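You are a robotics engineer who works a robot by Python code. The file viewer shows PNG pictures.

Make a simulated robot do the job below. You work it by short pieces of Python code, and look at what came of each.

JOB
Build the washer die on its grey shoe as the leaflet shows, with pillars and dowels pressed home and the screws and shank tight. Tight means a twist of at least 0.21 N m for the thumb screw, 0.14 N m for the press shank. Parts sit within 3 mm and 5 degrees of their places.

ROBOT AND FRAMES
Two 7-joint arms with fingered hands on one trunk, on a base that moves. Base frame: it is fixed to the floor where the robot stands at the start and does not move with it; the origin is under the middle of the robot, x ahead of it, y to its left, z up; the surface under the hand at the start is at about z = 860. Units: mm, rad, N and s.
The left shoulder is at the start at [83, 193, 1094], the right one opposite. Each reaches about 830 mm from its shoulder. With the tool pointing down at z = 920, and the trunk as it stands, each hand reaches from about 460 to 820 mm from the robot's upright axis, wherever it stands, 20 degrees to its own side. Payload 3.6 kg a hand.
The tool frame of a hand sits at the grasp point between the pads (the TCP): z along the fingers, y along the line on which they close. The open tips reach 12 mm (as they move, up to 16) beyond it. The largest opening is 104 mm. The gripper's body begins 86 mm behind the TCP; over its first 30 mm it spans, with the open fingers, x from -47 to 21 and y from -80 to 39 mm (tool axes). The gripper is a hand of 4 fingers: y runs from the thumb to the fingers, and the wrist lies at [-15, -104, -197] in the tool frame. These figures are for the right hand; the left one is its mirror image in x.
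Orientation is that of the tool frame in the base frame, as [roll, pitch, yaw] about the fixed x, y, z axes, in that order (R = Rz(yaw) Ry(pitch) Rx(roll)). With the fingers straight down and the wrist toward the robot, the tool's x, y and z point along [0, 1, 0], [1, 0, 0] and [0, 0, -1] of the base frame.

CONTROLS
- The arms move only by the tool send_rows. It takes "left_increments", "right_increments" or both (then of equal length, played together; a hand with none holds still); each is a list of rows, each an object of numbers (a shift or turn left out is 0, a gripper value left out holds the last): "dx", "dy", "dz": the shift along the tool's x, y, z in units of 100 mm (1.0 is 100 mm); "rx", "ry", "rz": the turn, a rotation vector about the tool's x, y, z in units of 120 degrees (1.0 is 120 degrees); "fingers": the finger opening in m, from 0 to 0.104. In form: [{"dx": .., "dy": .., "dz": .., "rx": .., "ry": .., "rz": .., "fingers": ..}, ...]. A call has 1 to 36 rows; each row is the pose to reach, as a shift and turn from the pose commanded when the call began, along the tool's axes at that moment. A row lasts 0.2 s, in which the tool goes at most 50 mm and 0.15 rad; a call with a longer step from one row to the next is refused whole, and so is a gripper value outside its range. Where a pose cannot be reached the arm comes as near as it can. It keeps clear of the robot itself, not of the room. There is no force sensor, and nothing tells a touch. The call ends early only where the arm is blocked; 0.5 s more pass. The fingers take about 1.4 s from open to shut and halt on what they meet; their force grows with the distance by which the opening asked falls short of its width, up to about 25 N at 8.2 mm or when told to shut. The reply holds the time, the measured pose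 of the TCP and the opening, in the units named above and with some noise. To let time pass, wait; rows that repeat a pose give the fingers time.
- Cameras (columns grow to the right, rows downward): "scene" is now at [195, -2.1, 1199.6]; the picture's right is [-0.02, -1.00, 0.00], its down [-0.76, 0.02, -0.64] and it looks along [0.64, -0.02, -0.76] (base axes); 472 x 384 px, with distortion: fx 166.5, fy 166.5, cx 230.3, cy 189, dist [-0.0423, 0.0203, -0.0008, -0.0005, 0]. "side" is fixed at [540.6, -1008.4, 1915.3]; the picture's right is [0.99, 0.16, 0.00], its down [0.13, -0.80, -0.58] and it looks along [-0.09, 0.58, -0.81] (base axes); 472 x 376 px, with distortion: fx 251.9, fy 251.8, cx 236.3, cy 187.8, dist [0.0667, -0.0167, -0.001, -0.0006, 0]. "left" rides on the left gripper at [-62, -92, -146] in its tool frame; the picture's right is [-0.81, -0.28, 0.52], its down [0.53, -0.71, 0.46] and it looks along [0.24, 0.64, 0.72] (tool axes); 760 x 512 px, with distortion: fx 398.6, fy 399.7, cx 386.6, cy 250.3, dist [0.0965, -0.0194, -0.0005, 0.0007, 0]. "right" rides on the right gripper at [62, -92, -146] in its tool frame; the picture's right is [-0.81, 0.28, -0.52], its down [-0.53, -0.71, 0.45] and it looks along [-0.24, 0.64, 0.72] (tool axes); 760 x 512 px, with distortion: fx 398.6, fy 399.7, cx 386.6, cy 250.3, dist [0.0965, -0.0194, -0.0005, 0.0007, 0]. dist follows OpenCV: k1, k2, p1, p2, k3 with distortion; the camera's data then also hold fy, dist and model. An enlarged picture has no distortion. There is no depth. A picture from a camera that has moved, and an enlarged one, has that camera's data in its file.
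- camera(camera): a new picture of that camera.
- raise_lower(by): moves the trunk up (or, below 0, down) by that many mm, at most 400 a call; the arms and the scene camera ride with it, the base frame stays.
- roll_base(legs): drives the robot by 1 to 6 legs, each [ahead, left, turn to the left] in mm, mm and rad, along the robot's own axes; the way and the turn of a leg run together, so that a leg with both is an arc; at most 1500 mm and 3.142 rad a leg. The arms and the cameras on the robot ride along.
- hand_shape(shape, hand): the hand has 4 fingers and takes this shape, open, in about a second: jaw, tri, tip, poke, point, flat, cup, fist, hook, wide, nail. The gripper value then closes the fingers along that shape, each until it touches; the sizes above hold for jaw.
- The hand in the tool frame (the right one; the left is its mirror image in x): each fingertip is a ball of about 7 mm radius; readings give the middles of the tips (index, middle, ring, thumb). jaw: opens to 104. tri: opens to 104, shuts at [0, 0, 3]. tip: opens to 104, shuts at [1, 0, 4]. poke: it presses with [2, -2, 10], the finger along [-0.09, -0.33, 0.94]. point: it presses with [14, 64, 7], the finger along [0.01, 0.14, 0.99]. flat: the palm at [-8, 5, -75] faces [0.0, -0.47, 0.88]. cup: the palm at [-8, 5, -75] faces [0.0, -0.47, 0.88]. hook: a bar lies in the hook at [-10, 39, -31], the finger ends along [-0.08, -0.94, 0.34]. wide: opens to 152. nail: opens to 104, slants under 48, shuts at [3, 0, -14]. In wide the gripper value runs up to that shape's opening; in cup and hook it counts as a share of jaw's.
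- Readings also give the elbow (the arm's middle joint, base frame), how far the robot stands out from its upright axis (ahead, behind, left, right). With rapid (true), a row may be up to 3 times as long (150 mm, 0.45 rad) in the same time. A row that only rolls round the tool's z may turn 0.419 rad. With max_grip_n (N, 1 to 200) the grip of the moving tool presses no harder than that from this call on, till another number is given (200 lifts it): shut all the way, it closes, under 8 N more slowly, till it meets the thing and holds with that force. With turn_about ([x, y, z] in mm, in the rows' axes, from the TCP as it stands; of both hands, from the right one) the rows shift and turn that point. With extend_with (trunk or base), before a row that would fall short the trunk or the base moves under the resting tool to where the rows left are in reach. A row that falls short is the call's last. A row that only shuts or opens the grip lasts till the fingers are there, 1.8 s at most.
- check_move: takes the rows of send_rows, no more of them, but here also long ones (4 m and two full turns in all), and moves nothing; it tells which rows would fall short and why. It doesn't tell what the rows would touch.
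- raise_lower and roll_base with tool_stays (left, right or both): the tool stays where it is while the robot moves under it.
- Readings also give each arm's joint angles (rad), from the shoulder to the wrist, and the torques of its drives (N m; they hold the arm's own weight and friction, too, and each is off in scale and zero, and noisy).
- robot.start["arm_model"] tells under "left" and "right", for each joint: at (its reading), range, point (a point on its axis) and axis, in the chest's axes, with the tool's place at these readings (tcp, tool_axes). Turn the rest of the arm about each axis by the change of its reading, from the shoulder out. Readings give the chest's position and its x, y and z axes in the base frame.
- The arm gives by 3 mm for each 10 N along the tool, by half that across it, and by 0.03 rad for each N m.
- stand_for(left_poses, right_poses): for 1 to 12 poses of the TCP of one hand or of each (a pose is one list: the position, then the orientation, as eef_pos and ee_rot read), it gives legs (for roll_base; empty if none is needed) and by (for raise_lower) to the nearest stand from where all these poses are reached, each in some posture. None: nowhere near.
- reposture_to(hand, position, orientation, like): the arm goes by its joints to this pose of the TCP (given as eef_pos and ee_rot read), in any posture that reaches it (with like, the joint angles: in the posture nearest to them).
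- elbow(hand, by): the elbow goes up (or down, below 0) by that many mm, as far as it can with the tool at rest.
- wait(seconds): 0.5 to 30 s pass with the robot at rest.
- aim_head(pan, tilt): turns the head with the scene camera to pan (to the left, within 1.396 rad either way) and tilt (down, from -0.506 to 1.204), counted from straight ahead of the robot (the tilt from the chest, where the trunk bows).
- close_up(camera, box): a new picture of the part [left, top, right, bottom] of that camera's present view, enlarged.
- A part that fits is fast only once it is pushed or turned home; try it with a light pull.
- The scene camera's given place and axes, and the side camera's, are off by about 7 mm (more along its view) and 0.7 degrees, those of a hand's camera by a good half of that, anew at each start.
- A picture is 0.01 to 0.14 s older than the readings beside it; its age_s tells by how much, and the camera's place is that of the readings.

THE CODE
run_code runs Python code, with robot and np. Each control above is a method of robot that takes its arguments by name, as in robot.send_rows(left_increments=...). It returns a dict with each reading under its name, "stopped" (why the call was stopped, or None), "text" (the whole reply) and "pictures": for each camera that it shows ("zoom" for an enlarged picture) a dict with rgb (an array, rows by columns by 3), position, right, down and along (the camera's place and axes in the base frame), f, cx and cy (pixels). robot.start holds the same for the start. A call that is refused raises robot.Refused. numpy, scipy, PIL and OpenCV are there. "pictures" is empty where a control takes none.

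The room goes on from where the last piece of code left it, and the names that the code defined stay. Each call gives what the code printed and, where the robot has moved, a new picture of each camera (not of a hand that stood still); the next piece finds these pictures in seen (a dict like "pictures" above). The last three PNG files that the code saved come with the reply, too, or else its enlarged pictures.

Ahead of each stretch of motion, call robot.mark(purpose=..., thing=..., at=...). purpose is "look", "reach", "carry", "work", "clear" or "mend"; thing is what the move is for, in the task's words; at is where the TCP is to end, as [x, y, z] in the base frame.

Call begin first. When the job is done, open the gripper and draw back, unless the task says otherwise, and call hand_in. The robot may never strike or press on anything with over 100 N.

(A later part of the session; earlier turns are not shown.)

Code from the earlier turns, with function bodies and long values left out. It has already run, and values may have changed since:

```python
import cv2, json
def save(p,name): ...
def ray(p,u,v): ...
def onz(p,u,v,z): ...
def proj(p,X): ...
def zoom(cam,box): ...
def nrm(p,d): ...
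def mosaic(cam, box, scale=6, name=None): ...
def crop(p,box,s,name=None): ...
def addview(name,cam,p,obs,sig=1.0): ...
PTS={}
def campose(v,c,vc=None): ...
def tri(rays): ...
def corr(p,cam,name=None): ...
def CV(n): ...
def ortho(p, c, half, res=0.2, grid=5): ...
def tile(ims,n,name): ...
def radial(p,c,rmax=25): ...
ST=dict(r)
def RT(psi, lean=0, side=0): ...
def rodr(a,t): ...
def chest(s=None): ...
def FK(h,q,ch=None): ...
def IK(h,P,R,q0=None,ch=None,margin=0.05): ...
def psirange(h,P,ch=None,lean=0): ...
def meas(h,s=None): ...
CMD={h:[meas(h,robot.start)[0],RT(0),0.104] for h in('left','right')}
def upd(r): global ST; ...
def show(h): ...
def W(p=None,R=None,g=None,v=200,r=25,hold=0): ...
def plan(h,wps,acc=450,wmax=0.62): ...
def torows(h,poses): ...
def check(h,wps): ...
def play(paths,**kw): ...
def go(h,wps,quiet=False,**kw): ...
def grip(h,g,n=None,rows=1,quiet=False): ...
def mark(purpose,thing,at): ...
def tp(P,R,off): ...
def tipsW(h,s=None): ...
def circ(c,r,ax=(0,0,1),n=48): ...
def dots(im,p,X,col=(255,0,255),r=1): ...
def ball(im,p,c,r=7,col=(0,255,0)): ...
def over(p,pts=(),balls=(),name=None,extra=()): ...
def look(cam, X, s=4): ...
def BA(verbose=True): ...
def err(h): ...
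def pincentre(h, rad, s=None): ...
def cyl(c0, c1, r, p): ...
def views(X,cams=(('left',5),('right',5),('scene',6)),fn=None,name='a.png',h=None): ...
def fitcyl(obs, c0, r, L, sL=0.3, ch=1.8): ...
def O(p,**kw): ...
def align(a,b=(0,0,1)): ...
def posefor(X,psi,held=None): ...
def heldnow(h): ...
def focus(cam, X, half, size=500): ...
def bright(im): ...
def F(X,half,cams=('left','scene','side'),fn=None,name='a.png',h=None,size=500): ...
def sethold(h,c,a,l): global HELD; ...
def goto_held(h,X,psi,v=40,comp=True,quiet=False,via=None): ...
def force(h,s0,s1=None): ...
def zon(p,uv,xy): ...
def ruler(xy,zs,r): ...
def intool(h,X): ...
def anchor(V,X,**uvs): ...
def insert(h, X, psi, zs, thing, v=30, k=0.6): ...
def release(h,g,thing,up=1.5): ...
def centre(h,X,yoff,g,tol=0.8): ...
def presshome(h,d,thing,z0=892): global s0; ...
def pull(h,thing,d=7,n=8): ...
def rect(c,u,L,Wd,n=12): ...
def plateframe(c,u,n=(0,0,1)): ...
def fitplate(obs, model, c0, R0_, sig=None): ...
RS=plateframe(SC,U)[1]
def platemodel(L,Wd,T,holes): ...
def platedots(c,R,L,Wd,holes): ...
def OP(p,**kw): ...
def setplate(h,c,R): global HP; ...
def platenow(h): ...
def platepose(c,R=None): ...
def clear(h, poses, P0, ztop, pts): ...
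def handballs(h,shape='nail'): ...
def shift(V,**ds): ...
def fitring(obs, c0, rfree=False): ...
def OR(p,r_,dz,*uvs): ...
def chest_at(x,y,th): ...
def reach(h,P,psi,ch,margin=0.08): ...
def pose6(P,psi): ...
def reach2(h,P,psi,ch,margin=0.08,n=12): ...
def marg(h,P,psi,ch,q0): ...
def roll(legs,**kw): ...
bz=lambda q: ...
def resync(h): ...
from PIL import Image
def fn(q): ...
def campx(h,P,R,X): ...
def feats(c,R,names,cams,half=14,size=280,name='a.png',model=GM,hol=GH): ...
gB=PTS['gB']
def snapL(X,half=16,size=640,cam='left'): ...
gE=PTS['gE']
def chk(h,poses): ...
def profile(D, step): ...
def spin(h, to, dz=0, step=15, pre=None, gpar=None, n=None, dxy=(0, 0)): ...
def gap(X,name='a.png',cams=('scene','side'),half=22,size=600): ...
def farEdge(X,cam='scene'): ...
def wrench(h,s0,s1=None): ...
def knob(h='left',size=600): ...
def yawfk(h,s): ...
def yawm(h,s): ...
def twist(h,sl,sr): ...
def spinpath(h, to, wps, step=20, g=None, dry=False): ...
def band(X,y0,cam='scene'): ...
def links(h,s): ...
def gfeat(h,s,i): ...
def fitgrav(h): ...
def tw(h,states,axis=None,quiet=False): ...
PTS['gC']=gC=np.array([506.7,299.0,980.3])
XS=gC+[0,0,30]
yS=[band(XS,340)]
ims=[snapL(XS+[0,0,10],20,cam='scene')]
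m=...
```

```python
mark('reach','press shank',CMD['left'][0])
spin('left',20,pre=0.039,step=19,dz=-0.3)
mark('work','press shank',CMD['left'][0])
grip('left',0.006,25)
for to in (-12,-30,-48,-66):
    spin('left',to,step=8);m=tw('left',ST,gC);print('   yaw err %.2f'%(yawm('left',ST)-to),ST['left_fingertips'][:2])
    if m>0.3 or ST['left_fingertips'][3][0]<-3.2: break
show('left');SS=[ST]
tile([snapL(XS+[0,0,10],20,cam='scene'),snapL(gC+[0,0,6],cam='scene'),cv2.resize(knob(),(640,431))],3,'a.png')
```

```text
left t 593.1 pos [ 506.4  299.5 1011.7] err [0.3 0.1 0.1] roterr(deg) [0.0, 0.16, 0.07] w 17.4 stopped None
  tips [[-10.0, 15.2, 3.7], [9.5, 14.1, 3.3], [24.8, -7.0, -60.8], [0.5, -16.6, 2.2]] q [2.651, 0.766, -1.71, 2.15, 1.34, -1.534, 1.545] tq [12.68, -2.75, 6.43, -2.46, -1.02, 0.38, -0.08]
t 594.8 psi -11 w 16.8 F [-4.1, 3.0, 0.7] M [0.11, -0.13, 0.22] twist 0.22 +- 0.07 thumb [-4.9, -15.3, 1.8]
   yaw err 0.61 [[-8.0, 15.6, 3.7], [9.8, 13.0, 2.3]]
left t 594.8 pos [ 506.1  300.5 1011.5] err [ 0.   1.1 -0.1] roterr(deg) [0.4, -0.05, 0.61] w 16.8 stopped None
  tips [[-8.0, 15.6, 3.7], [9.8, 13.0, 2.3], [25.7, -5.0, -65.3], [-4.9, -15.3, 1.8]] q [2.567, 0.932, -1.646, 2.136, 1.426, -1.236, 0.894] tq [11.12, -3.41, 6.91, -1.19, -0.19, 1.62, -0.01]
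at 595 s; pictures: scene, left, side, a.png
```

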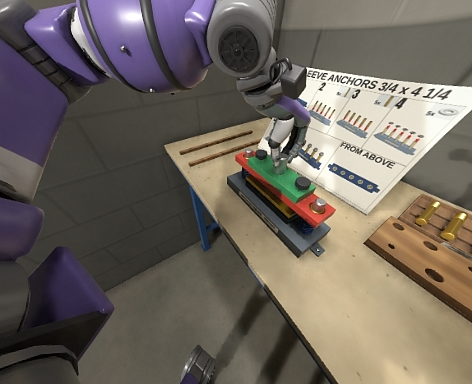

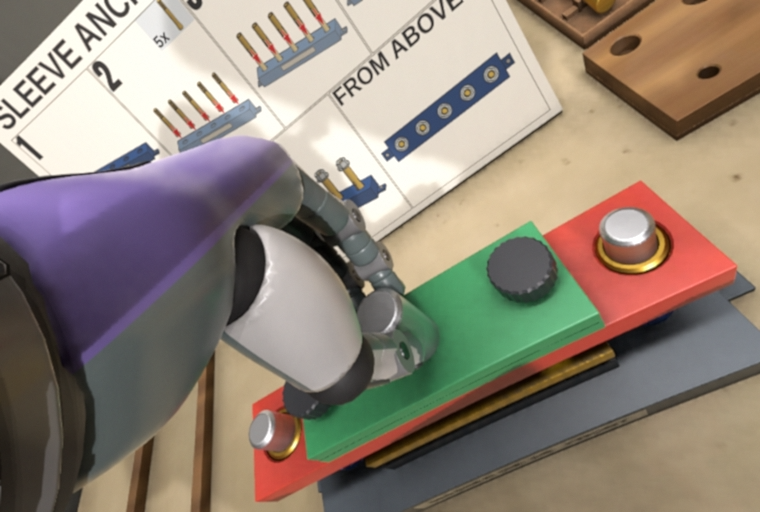

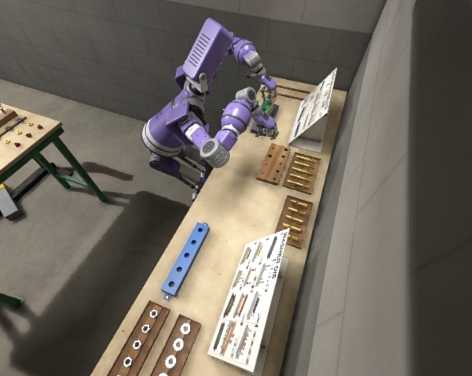

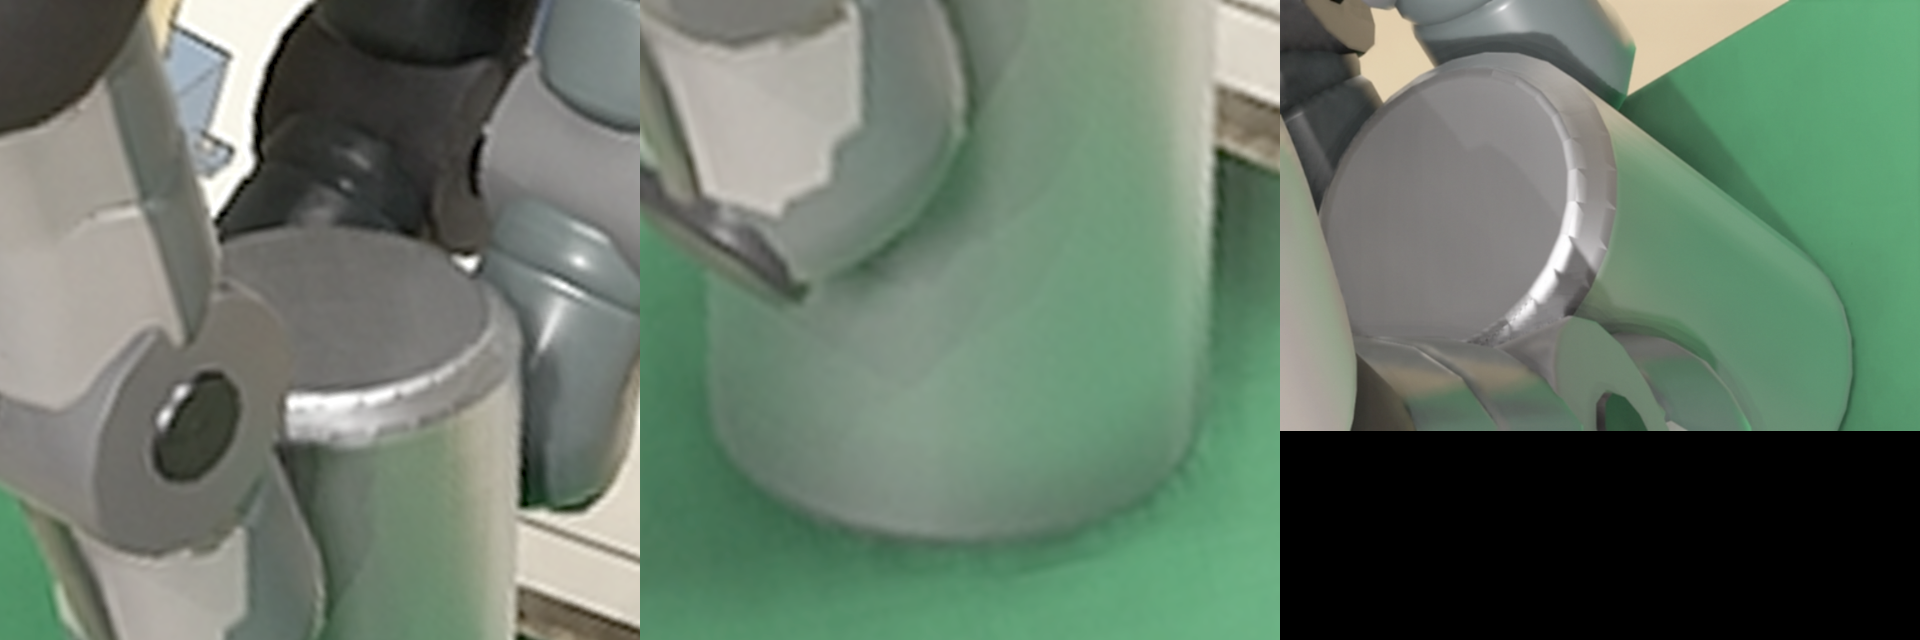

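```python
k0=knob()
spin('left',-17,step=4);m=tw('left',ST,gC);print('   yaw err %.2f'%(yawm('left',ST)+17),ST['left_fingertips'][:2]);SS.append(ST)
tile([k0,knob()],2,'a.png')
```

```text
t 595.7 psi -16 w 16.7 F [-3.4, 2.4, 0.9] M [-0.12, -0.09, 0.33] twist 0.33 +- 0.07 thumb [1.2, -16.3, 2.3]
   yaw err 0.57 [[-9.3, 15.7, 3.6], [10.1, 13.0, 2.5]]
at 596 s; pictures: scene, left, side, a.png
```

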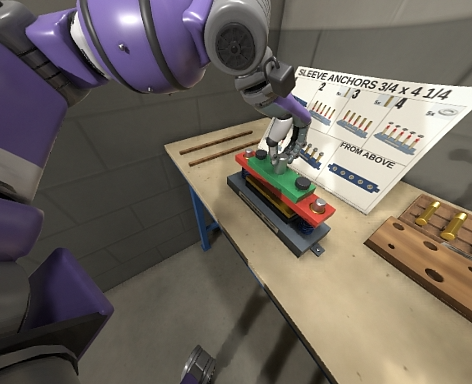

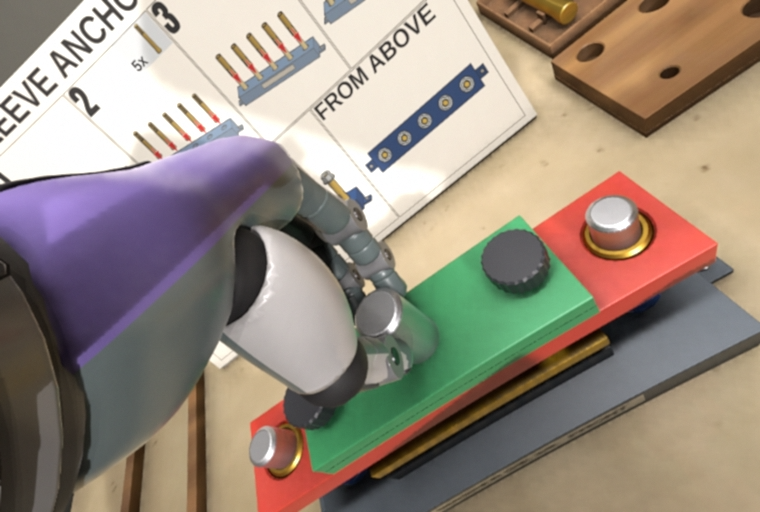

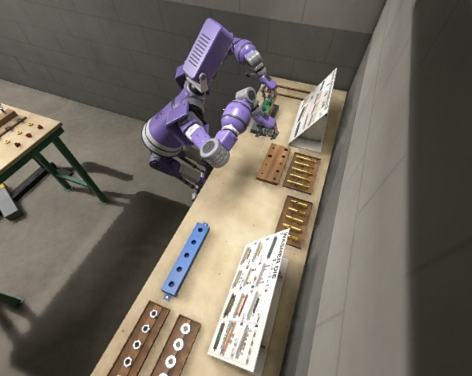

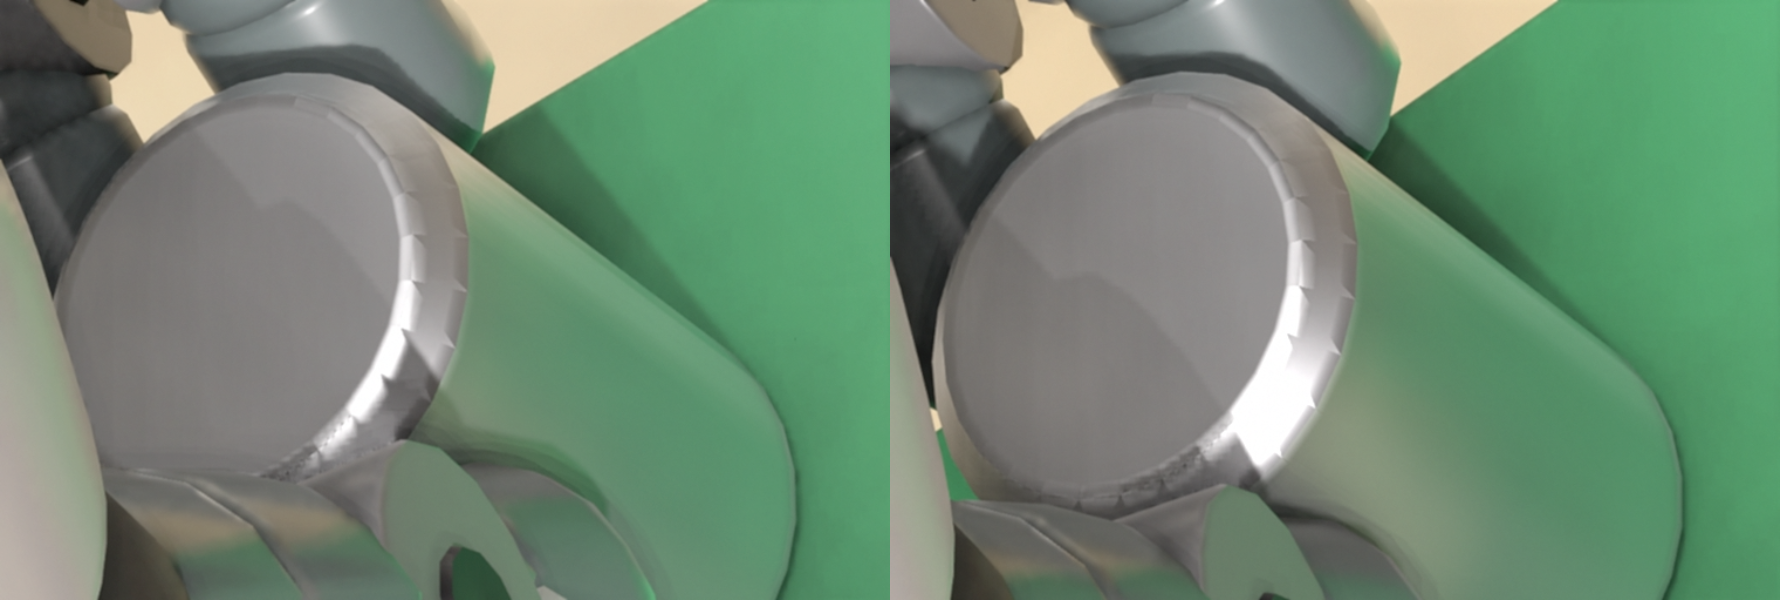

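```python
L_=[ST]
for i in range(2):
    upd(robot.wait(seconds=0.5));L_.append(ST);tw('left',ST,gC)
tw('left',L_,gC)
mark('clear','press shank',CMD['left'][0])
grip('left',0.040);tw('left',ST,gC)
print('spring-back',[round(yawfk('left',s)-yawfk('left',ST),2) for s in L_],[round(yawm('left',s)-yawm('left',ST),2) for s in L_])
tile([knob(),cv2.resize(snapL(gC+[0,0,6],cam='scene'),(600,600))],2,'a.png')
```

```text
t 596.2 psi -16 w 16.6 F [-3.1, 2.3, -0.2] M [0.18, -0.13, 0.37] twist 0.37 +- 0.07 thumb [2.2, -16.2, 1.5]
t 596.8 psi -16 w 16.6 F [-2.9, 2.6, -0.6] M [0.29, -0.09, 0.26] twist 0.26 +- 0.07 thumb [2.2, -16.2, 1.5]
t 595.7 psi -16 w 16.7 F [-2.8, 2.6, -0.0] M [0.16, -0.17, 0.36] twist 0.37 +- 0.05 thumb [1.2, -16.3, 2.3]
left t 598.3 pos [ 506.8  298.4 1011.3] err [ 0.7 -1.  -0.3] roterr(deg) [0.17, 0.16, 0.28] w 40.6 stopped None
  tips [[-8.6, 27.2, 3.2], [9.3, 27.3, 3.6], [25.8, -6.2, -56.2], [-0.3, -28.6, 3.1]] q [2.548, 0.948, -1.63, 2.117, 1.475, -1.196, 0.771] tq [11.64, -2.11, 6.3, -1.89, -0.46, 0.58, -0.1]
t 598.3 psi -17 w 40.6 F [0.2, 0.7, 0.0] M [0.15, -0.09, 0.08] twist 0.08 +- 0.07 thumb [-0.3, -28.6, 3.1]
spring-back [np.float64(0.29), np.float64(0.22), np.float64(0.29)] [np.float64(0.29), np.float64(0.29), np.float64(0.29)]
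at 598 s; pictures: scene, left, side, a.png
```

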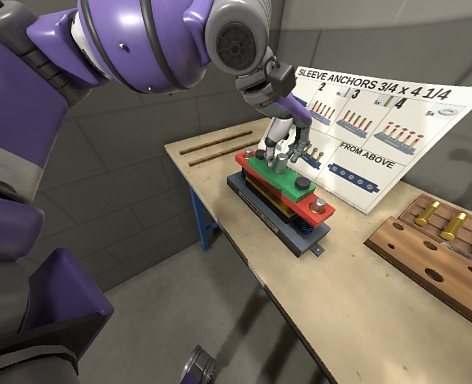

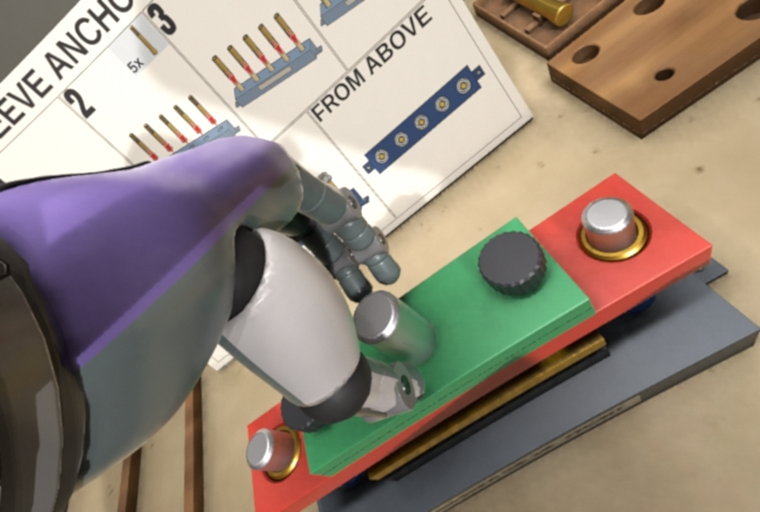

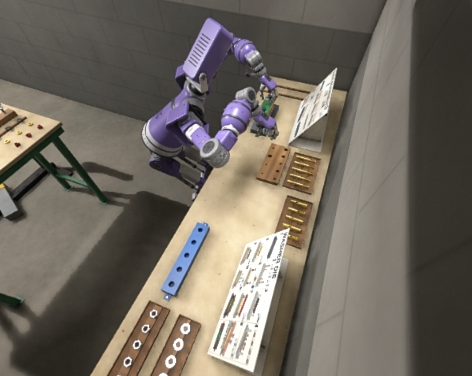

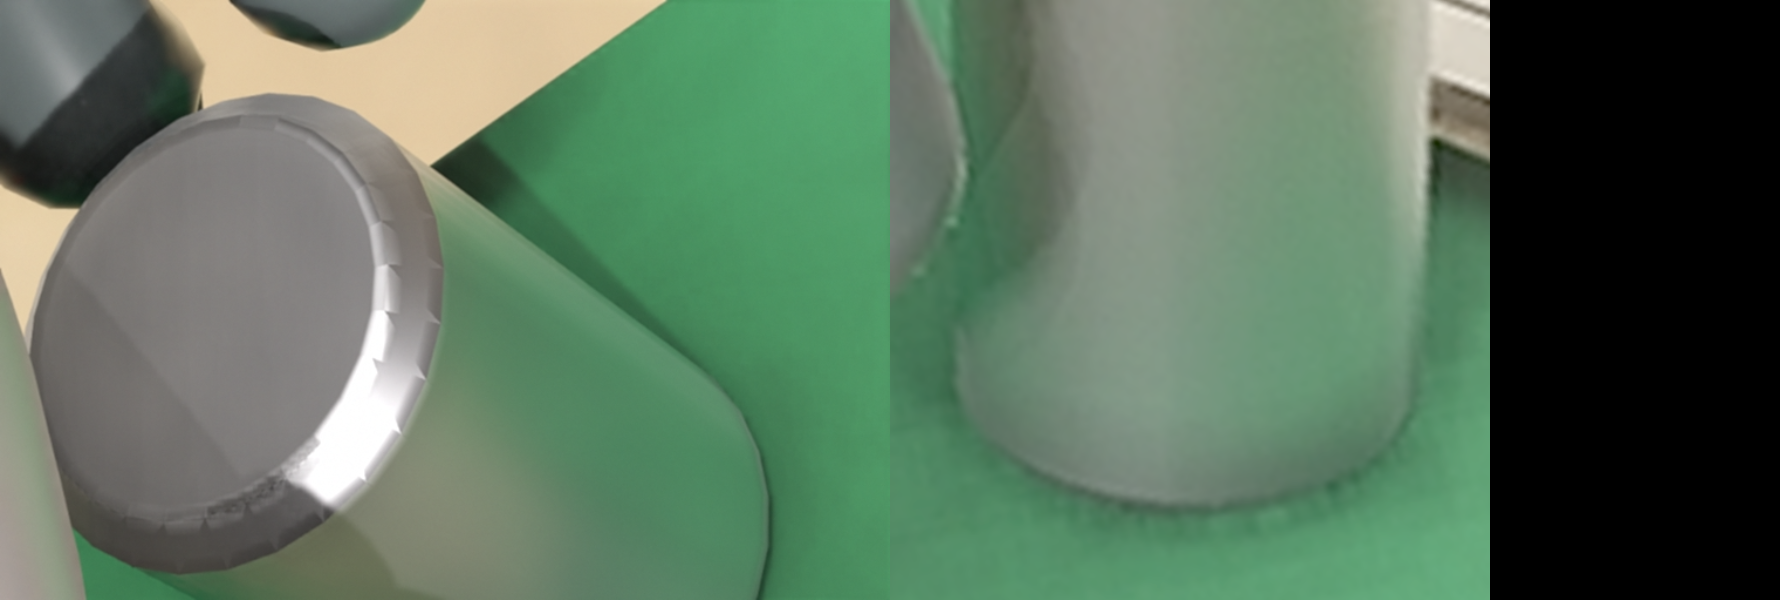

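```python
P0=CMD['left'][0].copy();endL=np.array([430,590,1030.])
wl=[W(P0+[0,0,48],g=0.048,v=120,r=22),W((470,450,1062),RT(-32,8),g=0.06,v=210,r=60),W(endL,RT(-45,16),g=0.07,v=200)]
check('left',wl)
mark('clear','press shank',endL)
go('left',wl)
X=np.array([508,299,945.])
q=F(X,150,('scene',),name='a.png',size=1100)
q=F(X,120,('left',),name='b.png',size=1100)
q=F(X,130,('side',),name='c.png',size=700)
```

```text
11 rows: every row is in reach
left fingertips at the last pose, as now bent (base frame): [[443.0, 564.0, 1033.0], [456.0, 577.0, 1033.0], [433.0, 623.0, 1081.0], [412.0, 608.0, 1019.0]]
left t 601.1 pos [ 430.6  589.1 1029.4] err [ 0.6 -0.9 -0.6] roterr(deg) [0.03, 0.03, -0.02] w 68.5 stopped None
  tips [[-8.8, 42.0, 4.7], [8.5, 42.2, 4.2], [25.4, -7.8, -54.8], [0.0, -43.3, 2.8]] q [2.342, 1.538, -1.452, 1.477, 2.321, -1.358, -0.986] tq [6.97, -2.43, 6.33, 0.55, 0.79, 0.59, -0.13]
at 601 s; pictures: scene, left, side, a.png, b.png, c.png
```

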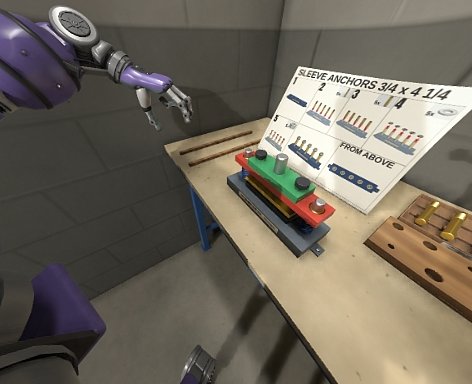

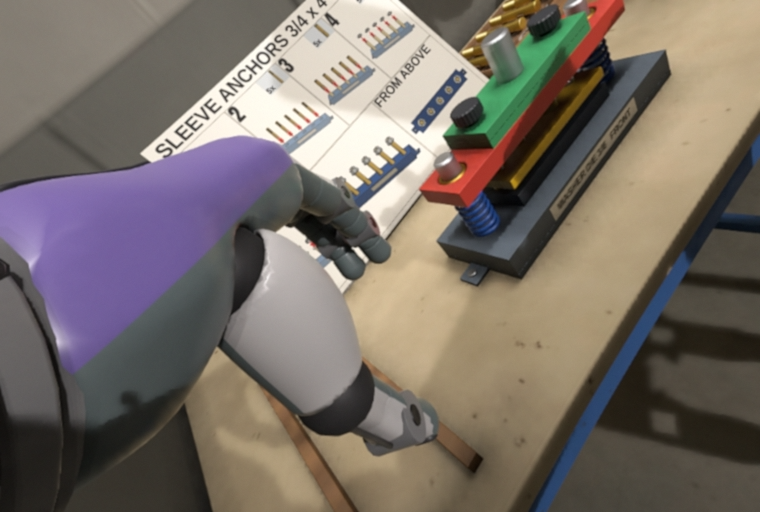

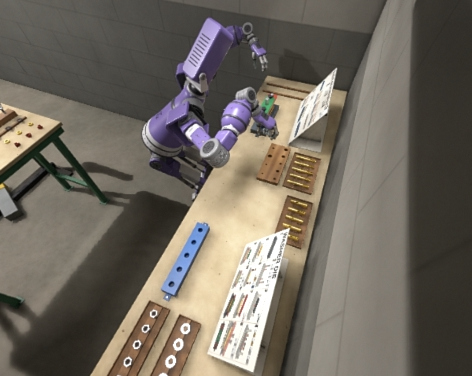

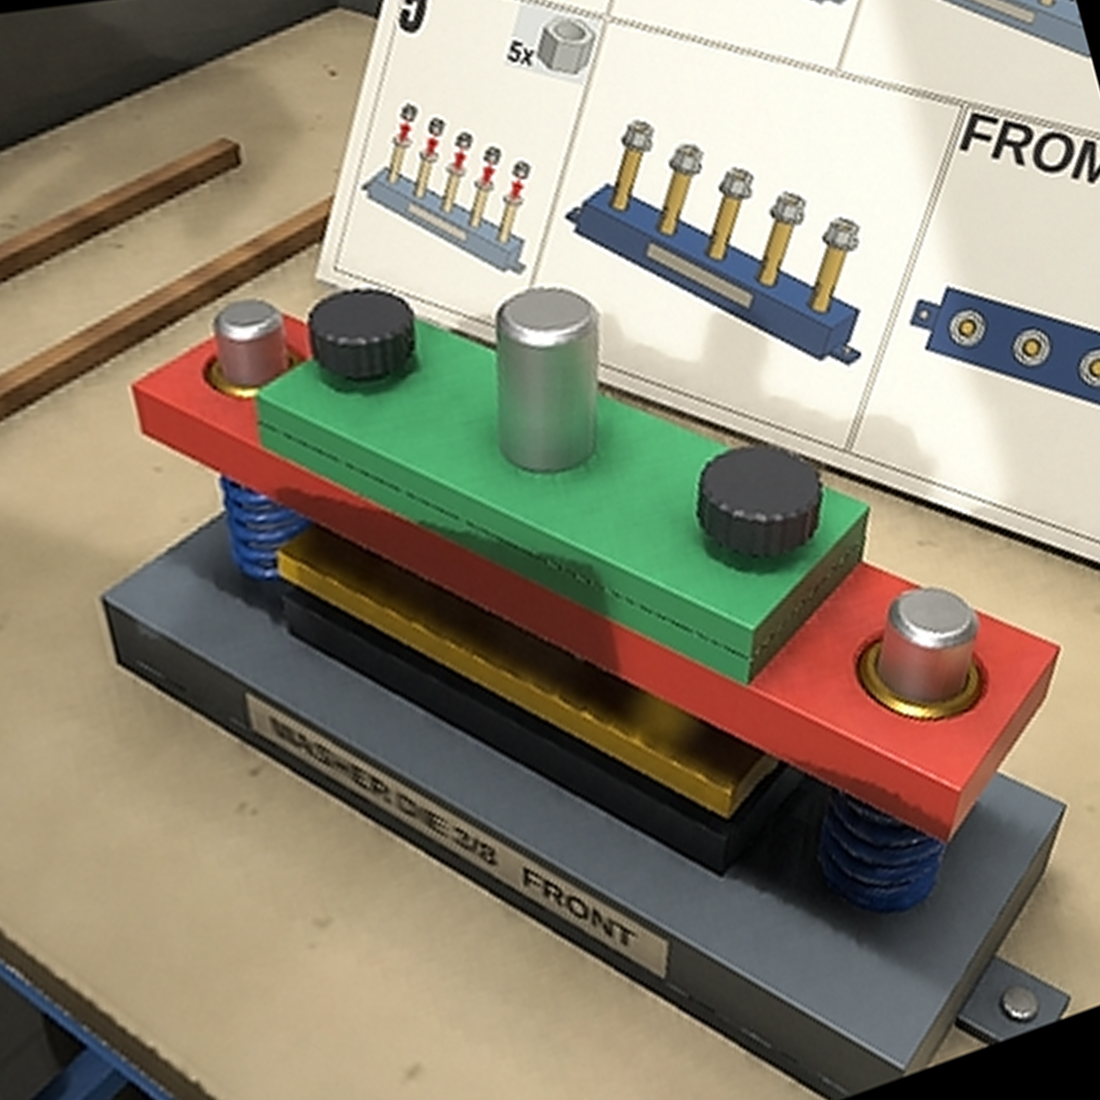

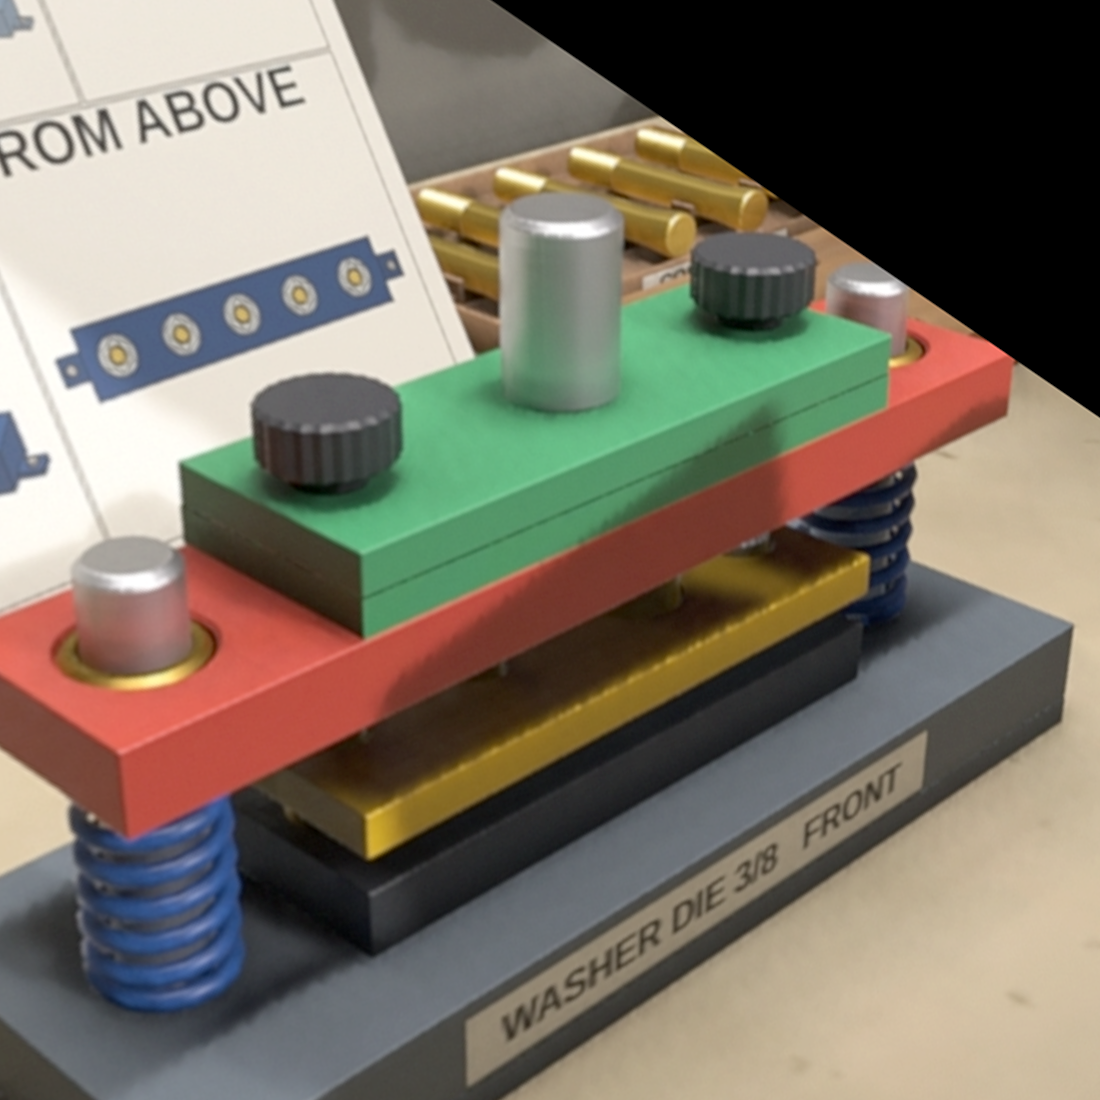

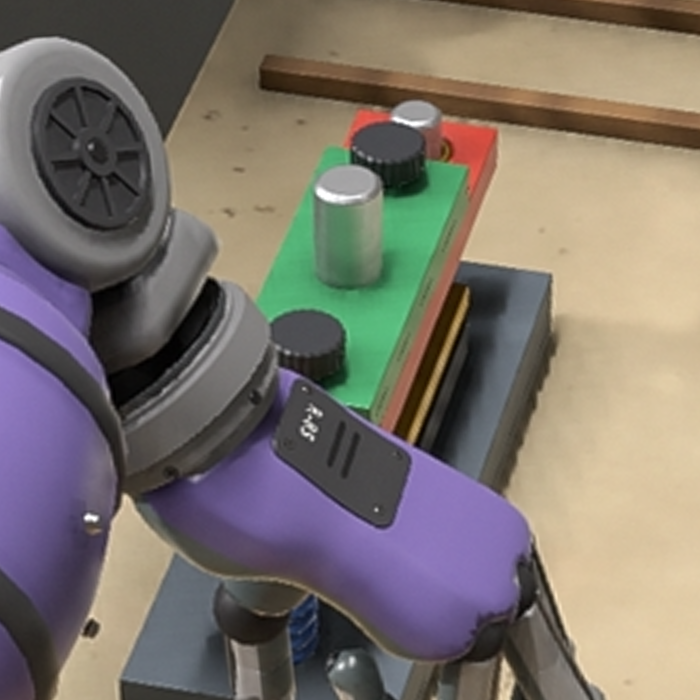

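```python
ims=[snapL(X_+[0,0,7],20,500) for X_ in (gB,gC,gE)]
for cam in('scene',):
    for k in('PLt','PRt'):
        qq=focus(cam,PTS[k]-[0,0,12],24,500);im=bright(qq['rgb']);dots(im,qq,circ(PTS[k],8.3),r=0.9);dots(im,qq,circ(PTS[k]-[0,0,19],15.5),r=0.9);ims.append(im)
qq=focus('left',np.array([521,359,912.]),38,500);ims.append(bright(qq['rgb']))
tile(ims,3,'a.png')
Qg=feats(np.array([508.1,298.8,980.3]),RS,['FL','FR','BR','FRb'],['scene','left'],name='b.png')
a0=robot.start['pictures']['side']['rgb'];a1=robot.camera(camera='side')['pictures']['side']['rgb']
Image.fromarray(np.hstack([a0[40:,130:380],a1[40:,130:380]])).resize((1500,1008),Image.BICUBIC).save('c.png')
print(ST['left_gripper_width'],ST['right_gripper_width'])
```

```text
68.5 45.3
at 601 s; pictures: a.png, b.png, c.png
```

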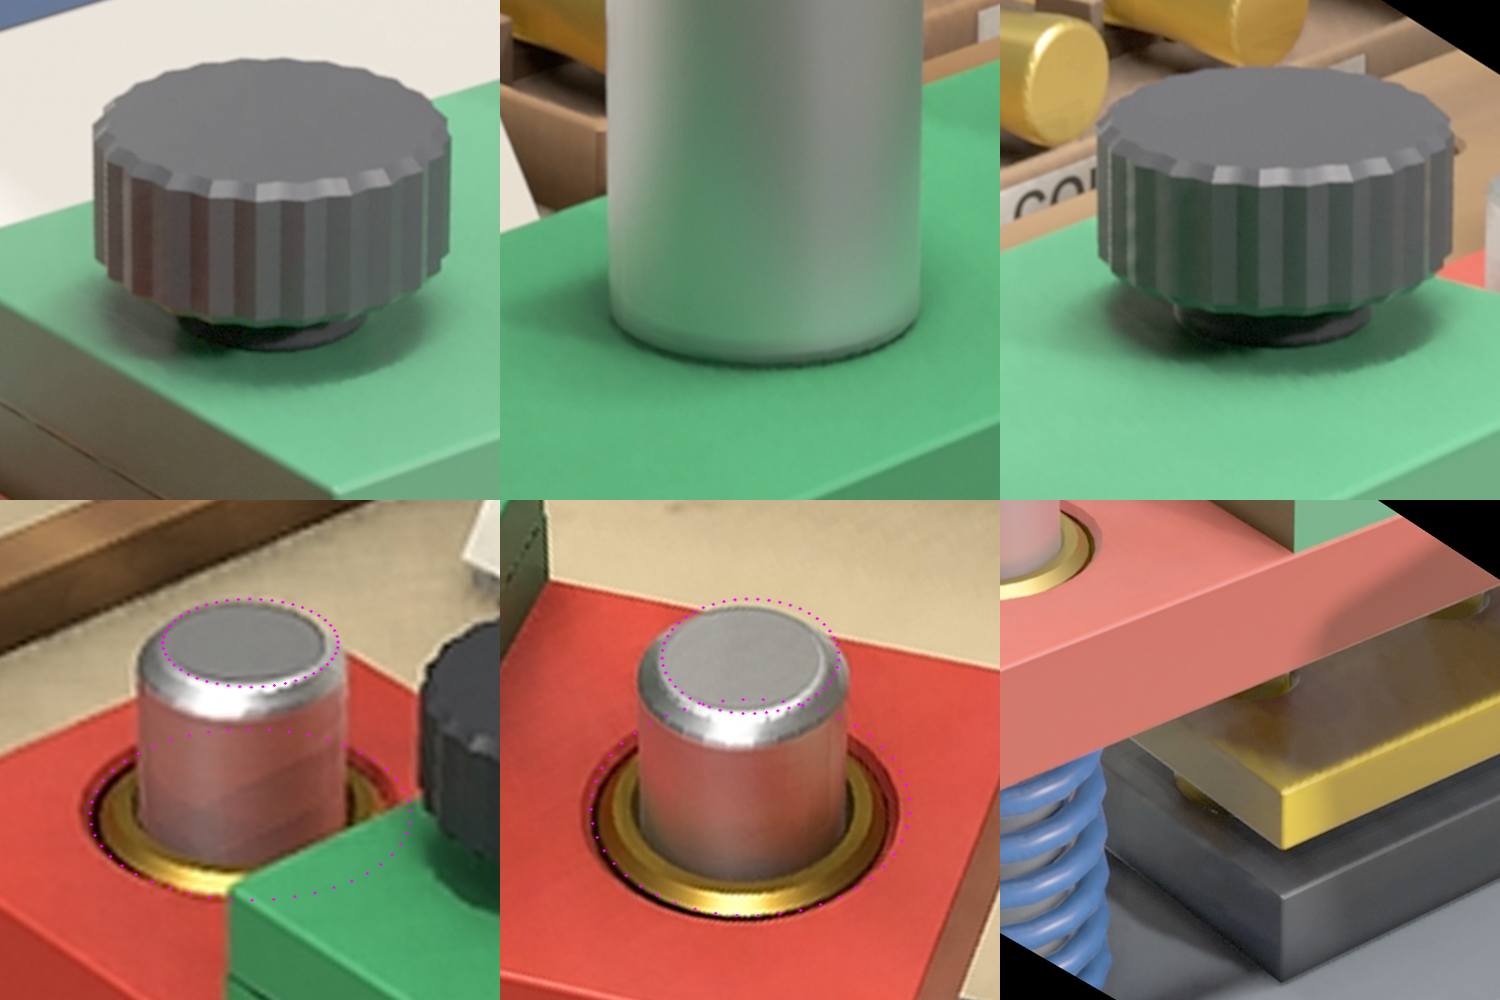

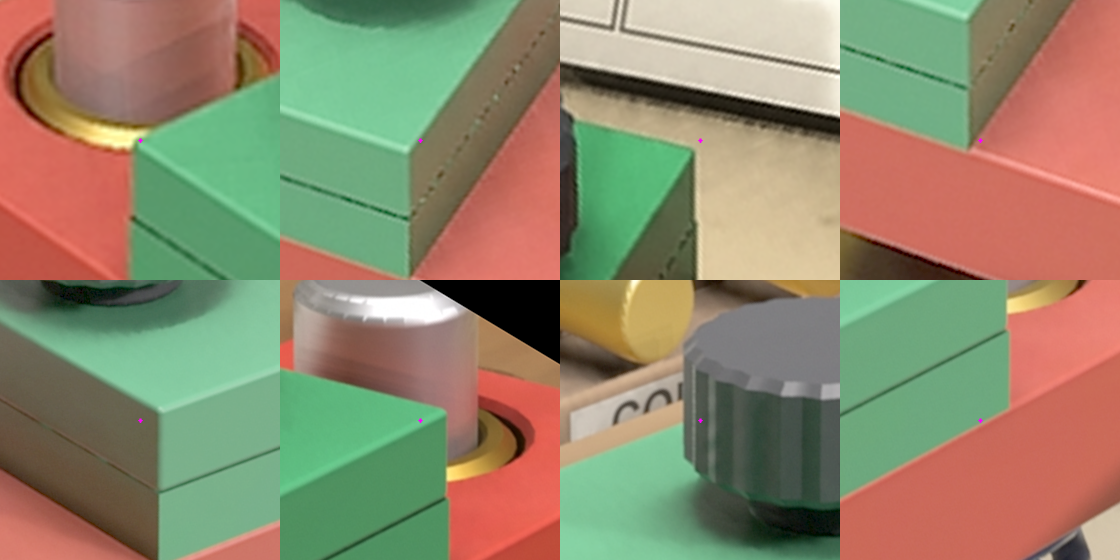

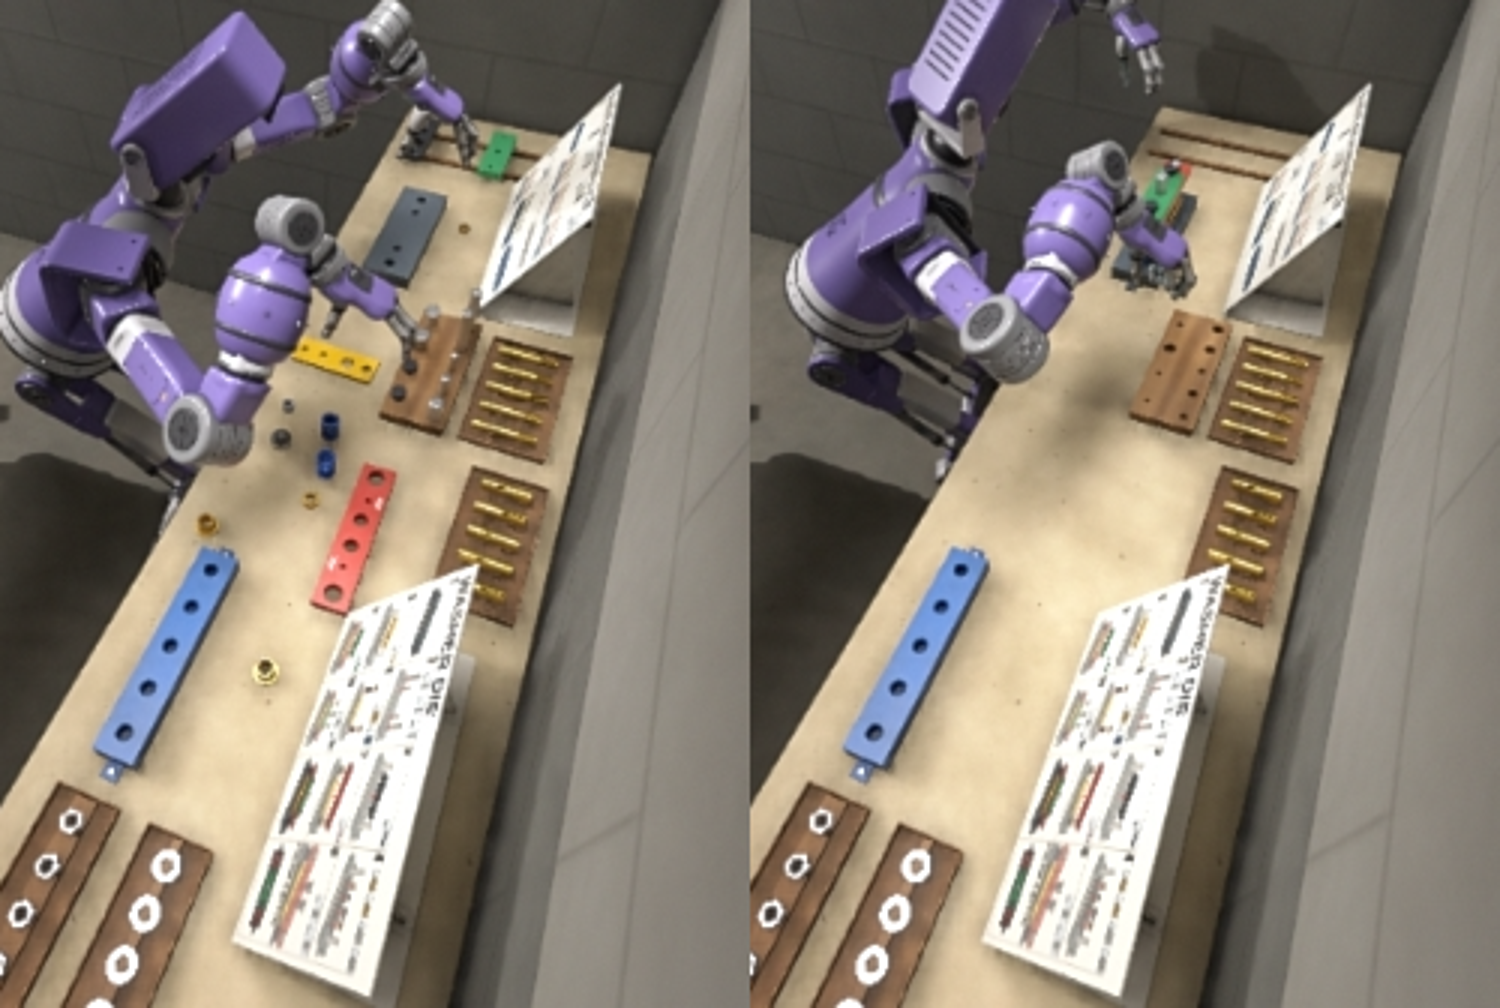

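Request:
hand_in()

```text
Handed in.
```

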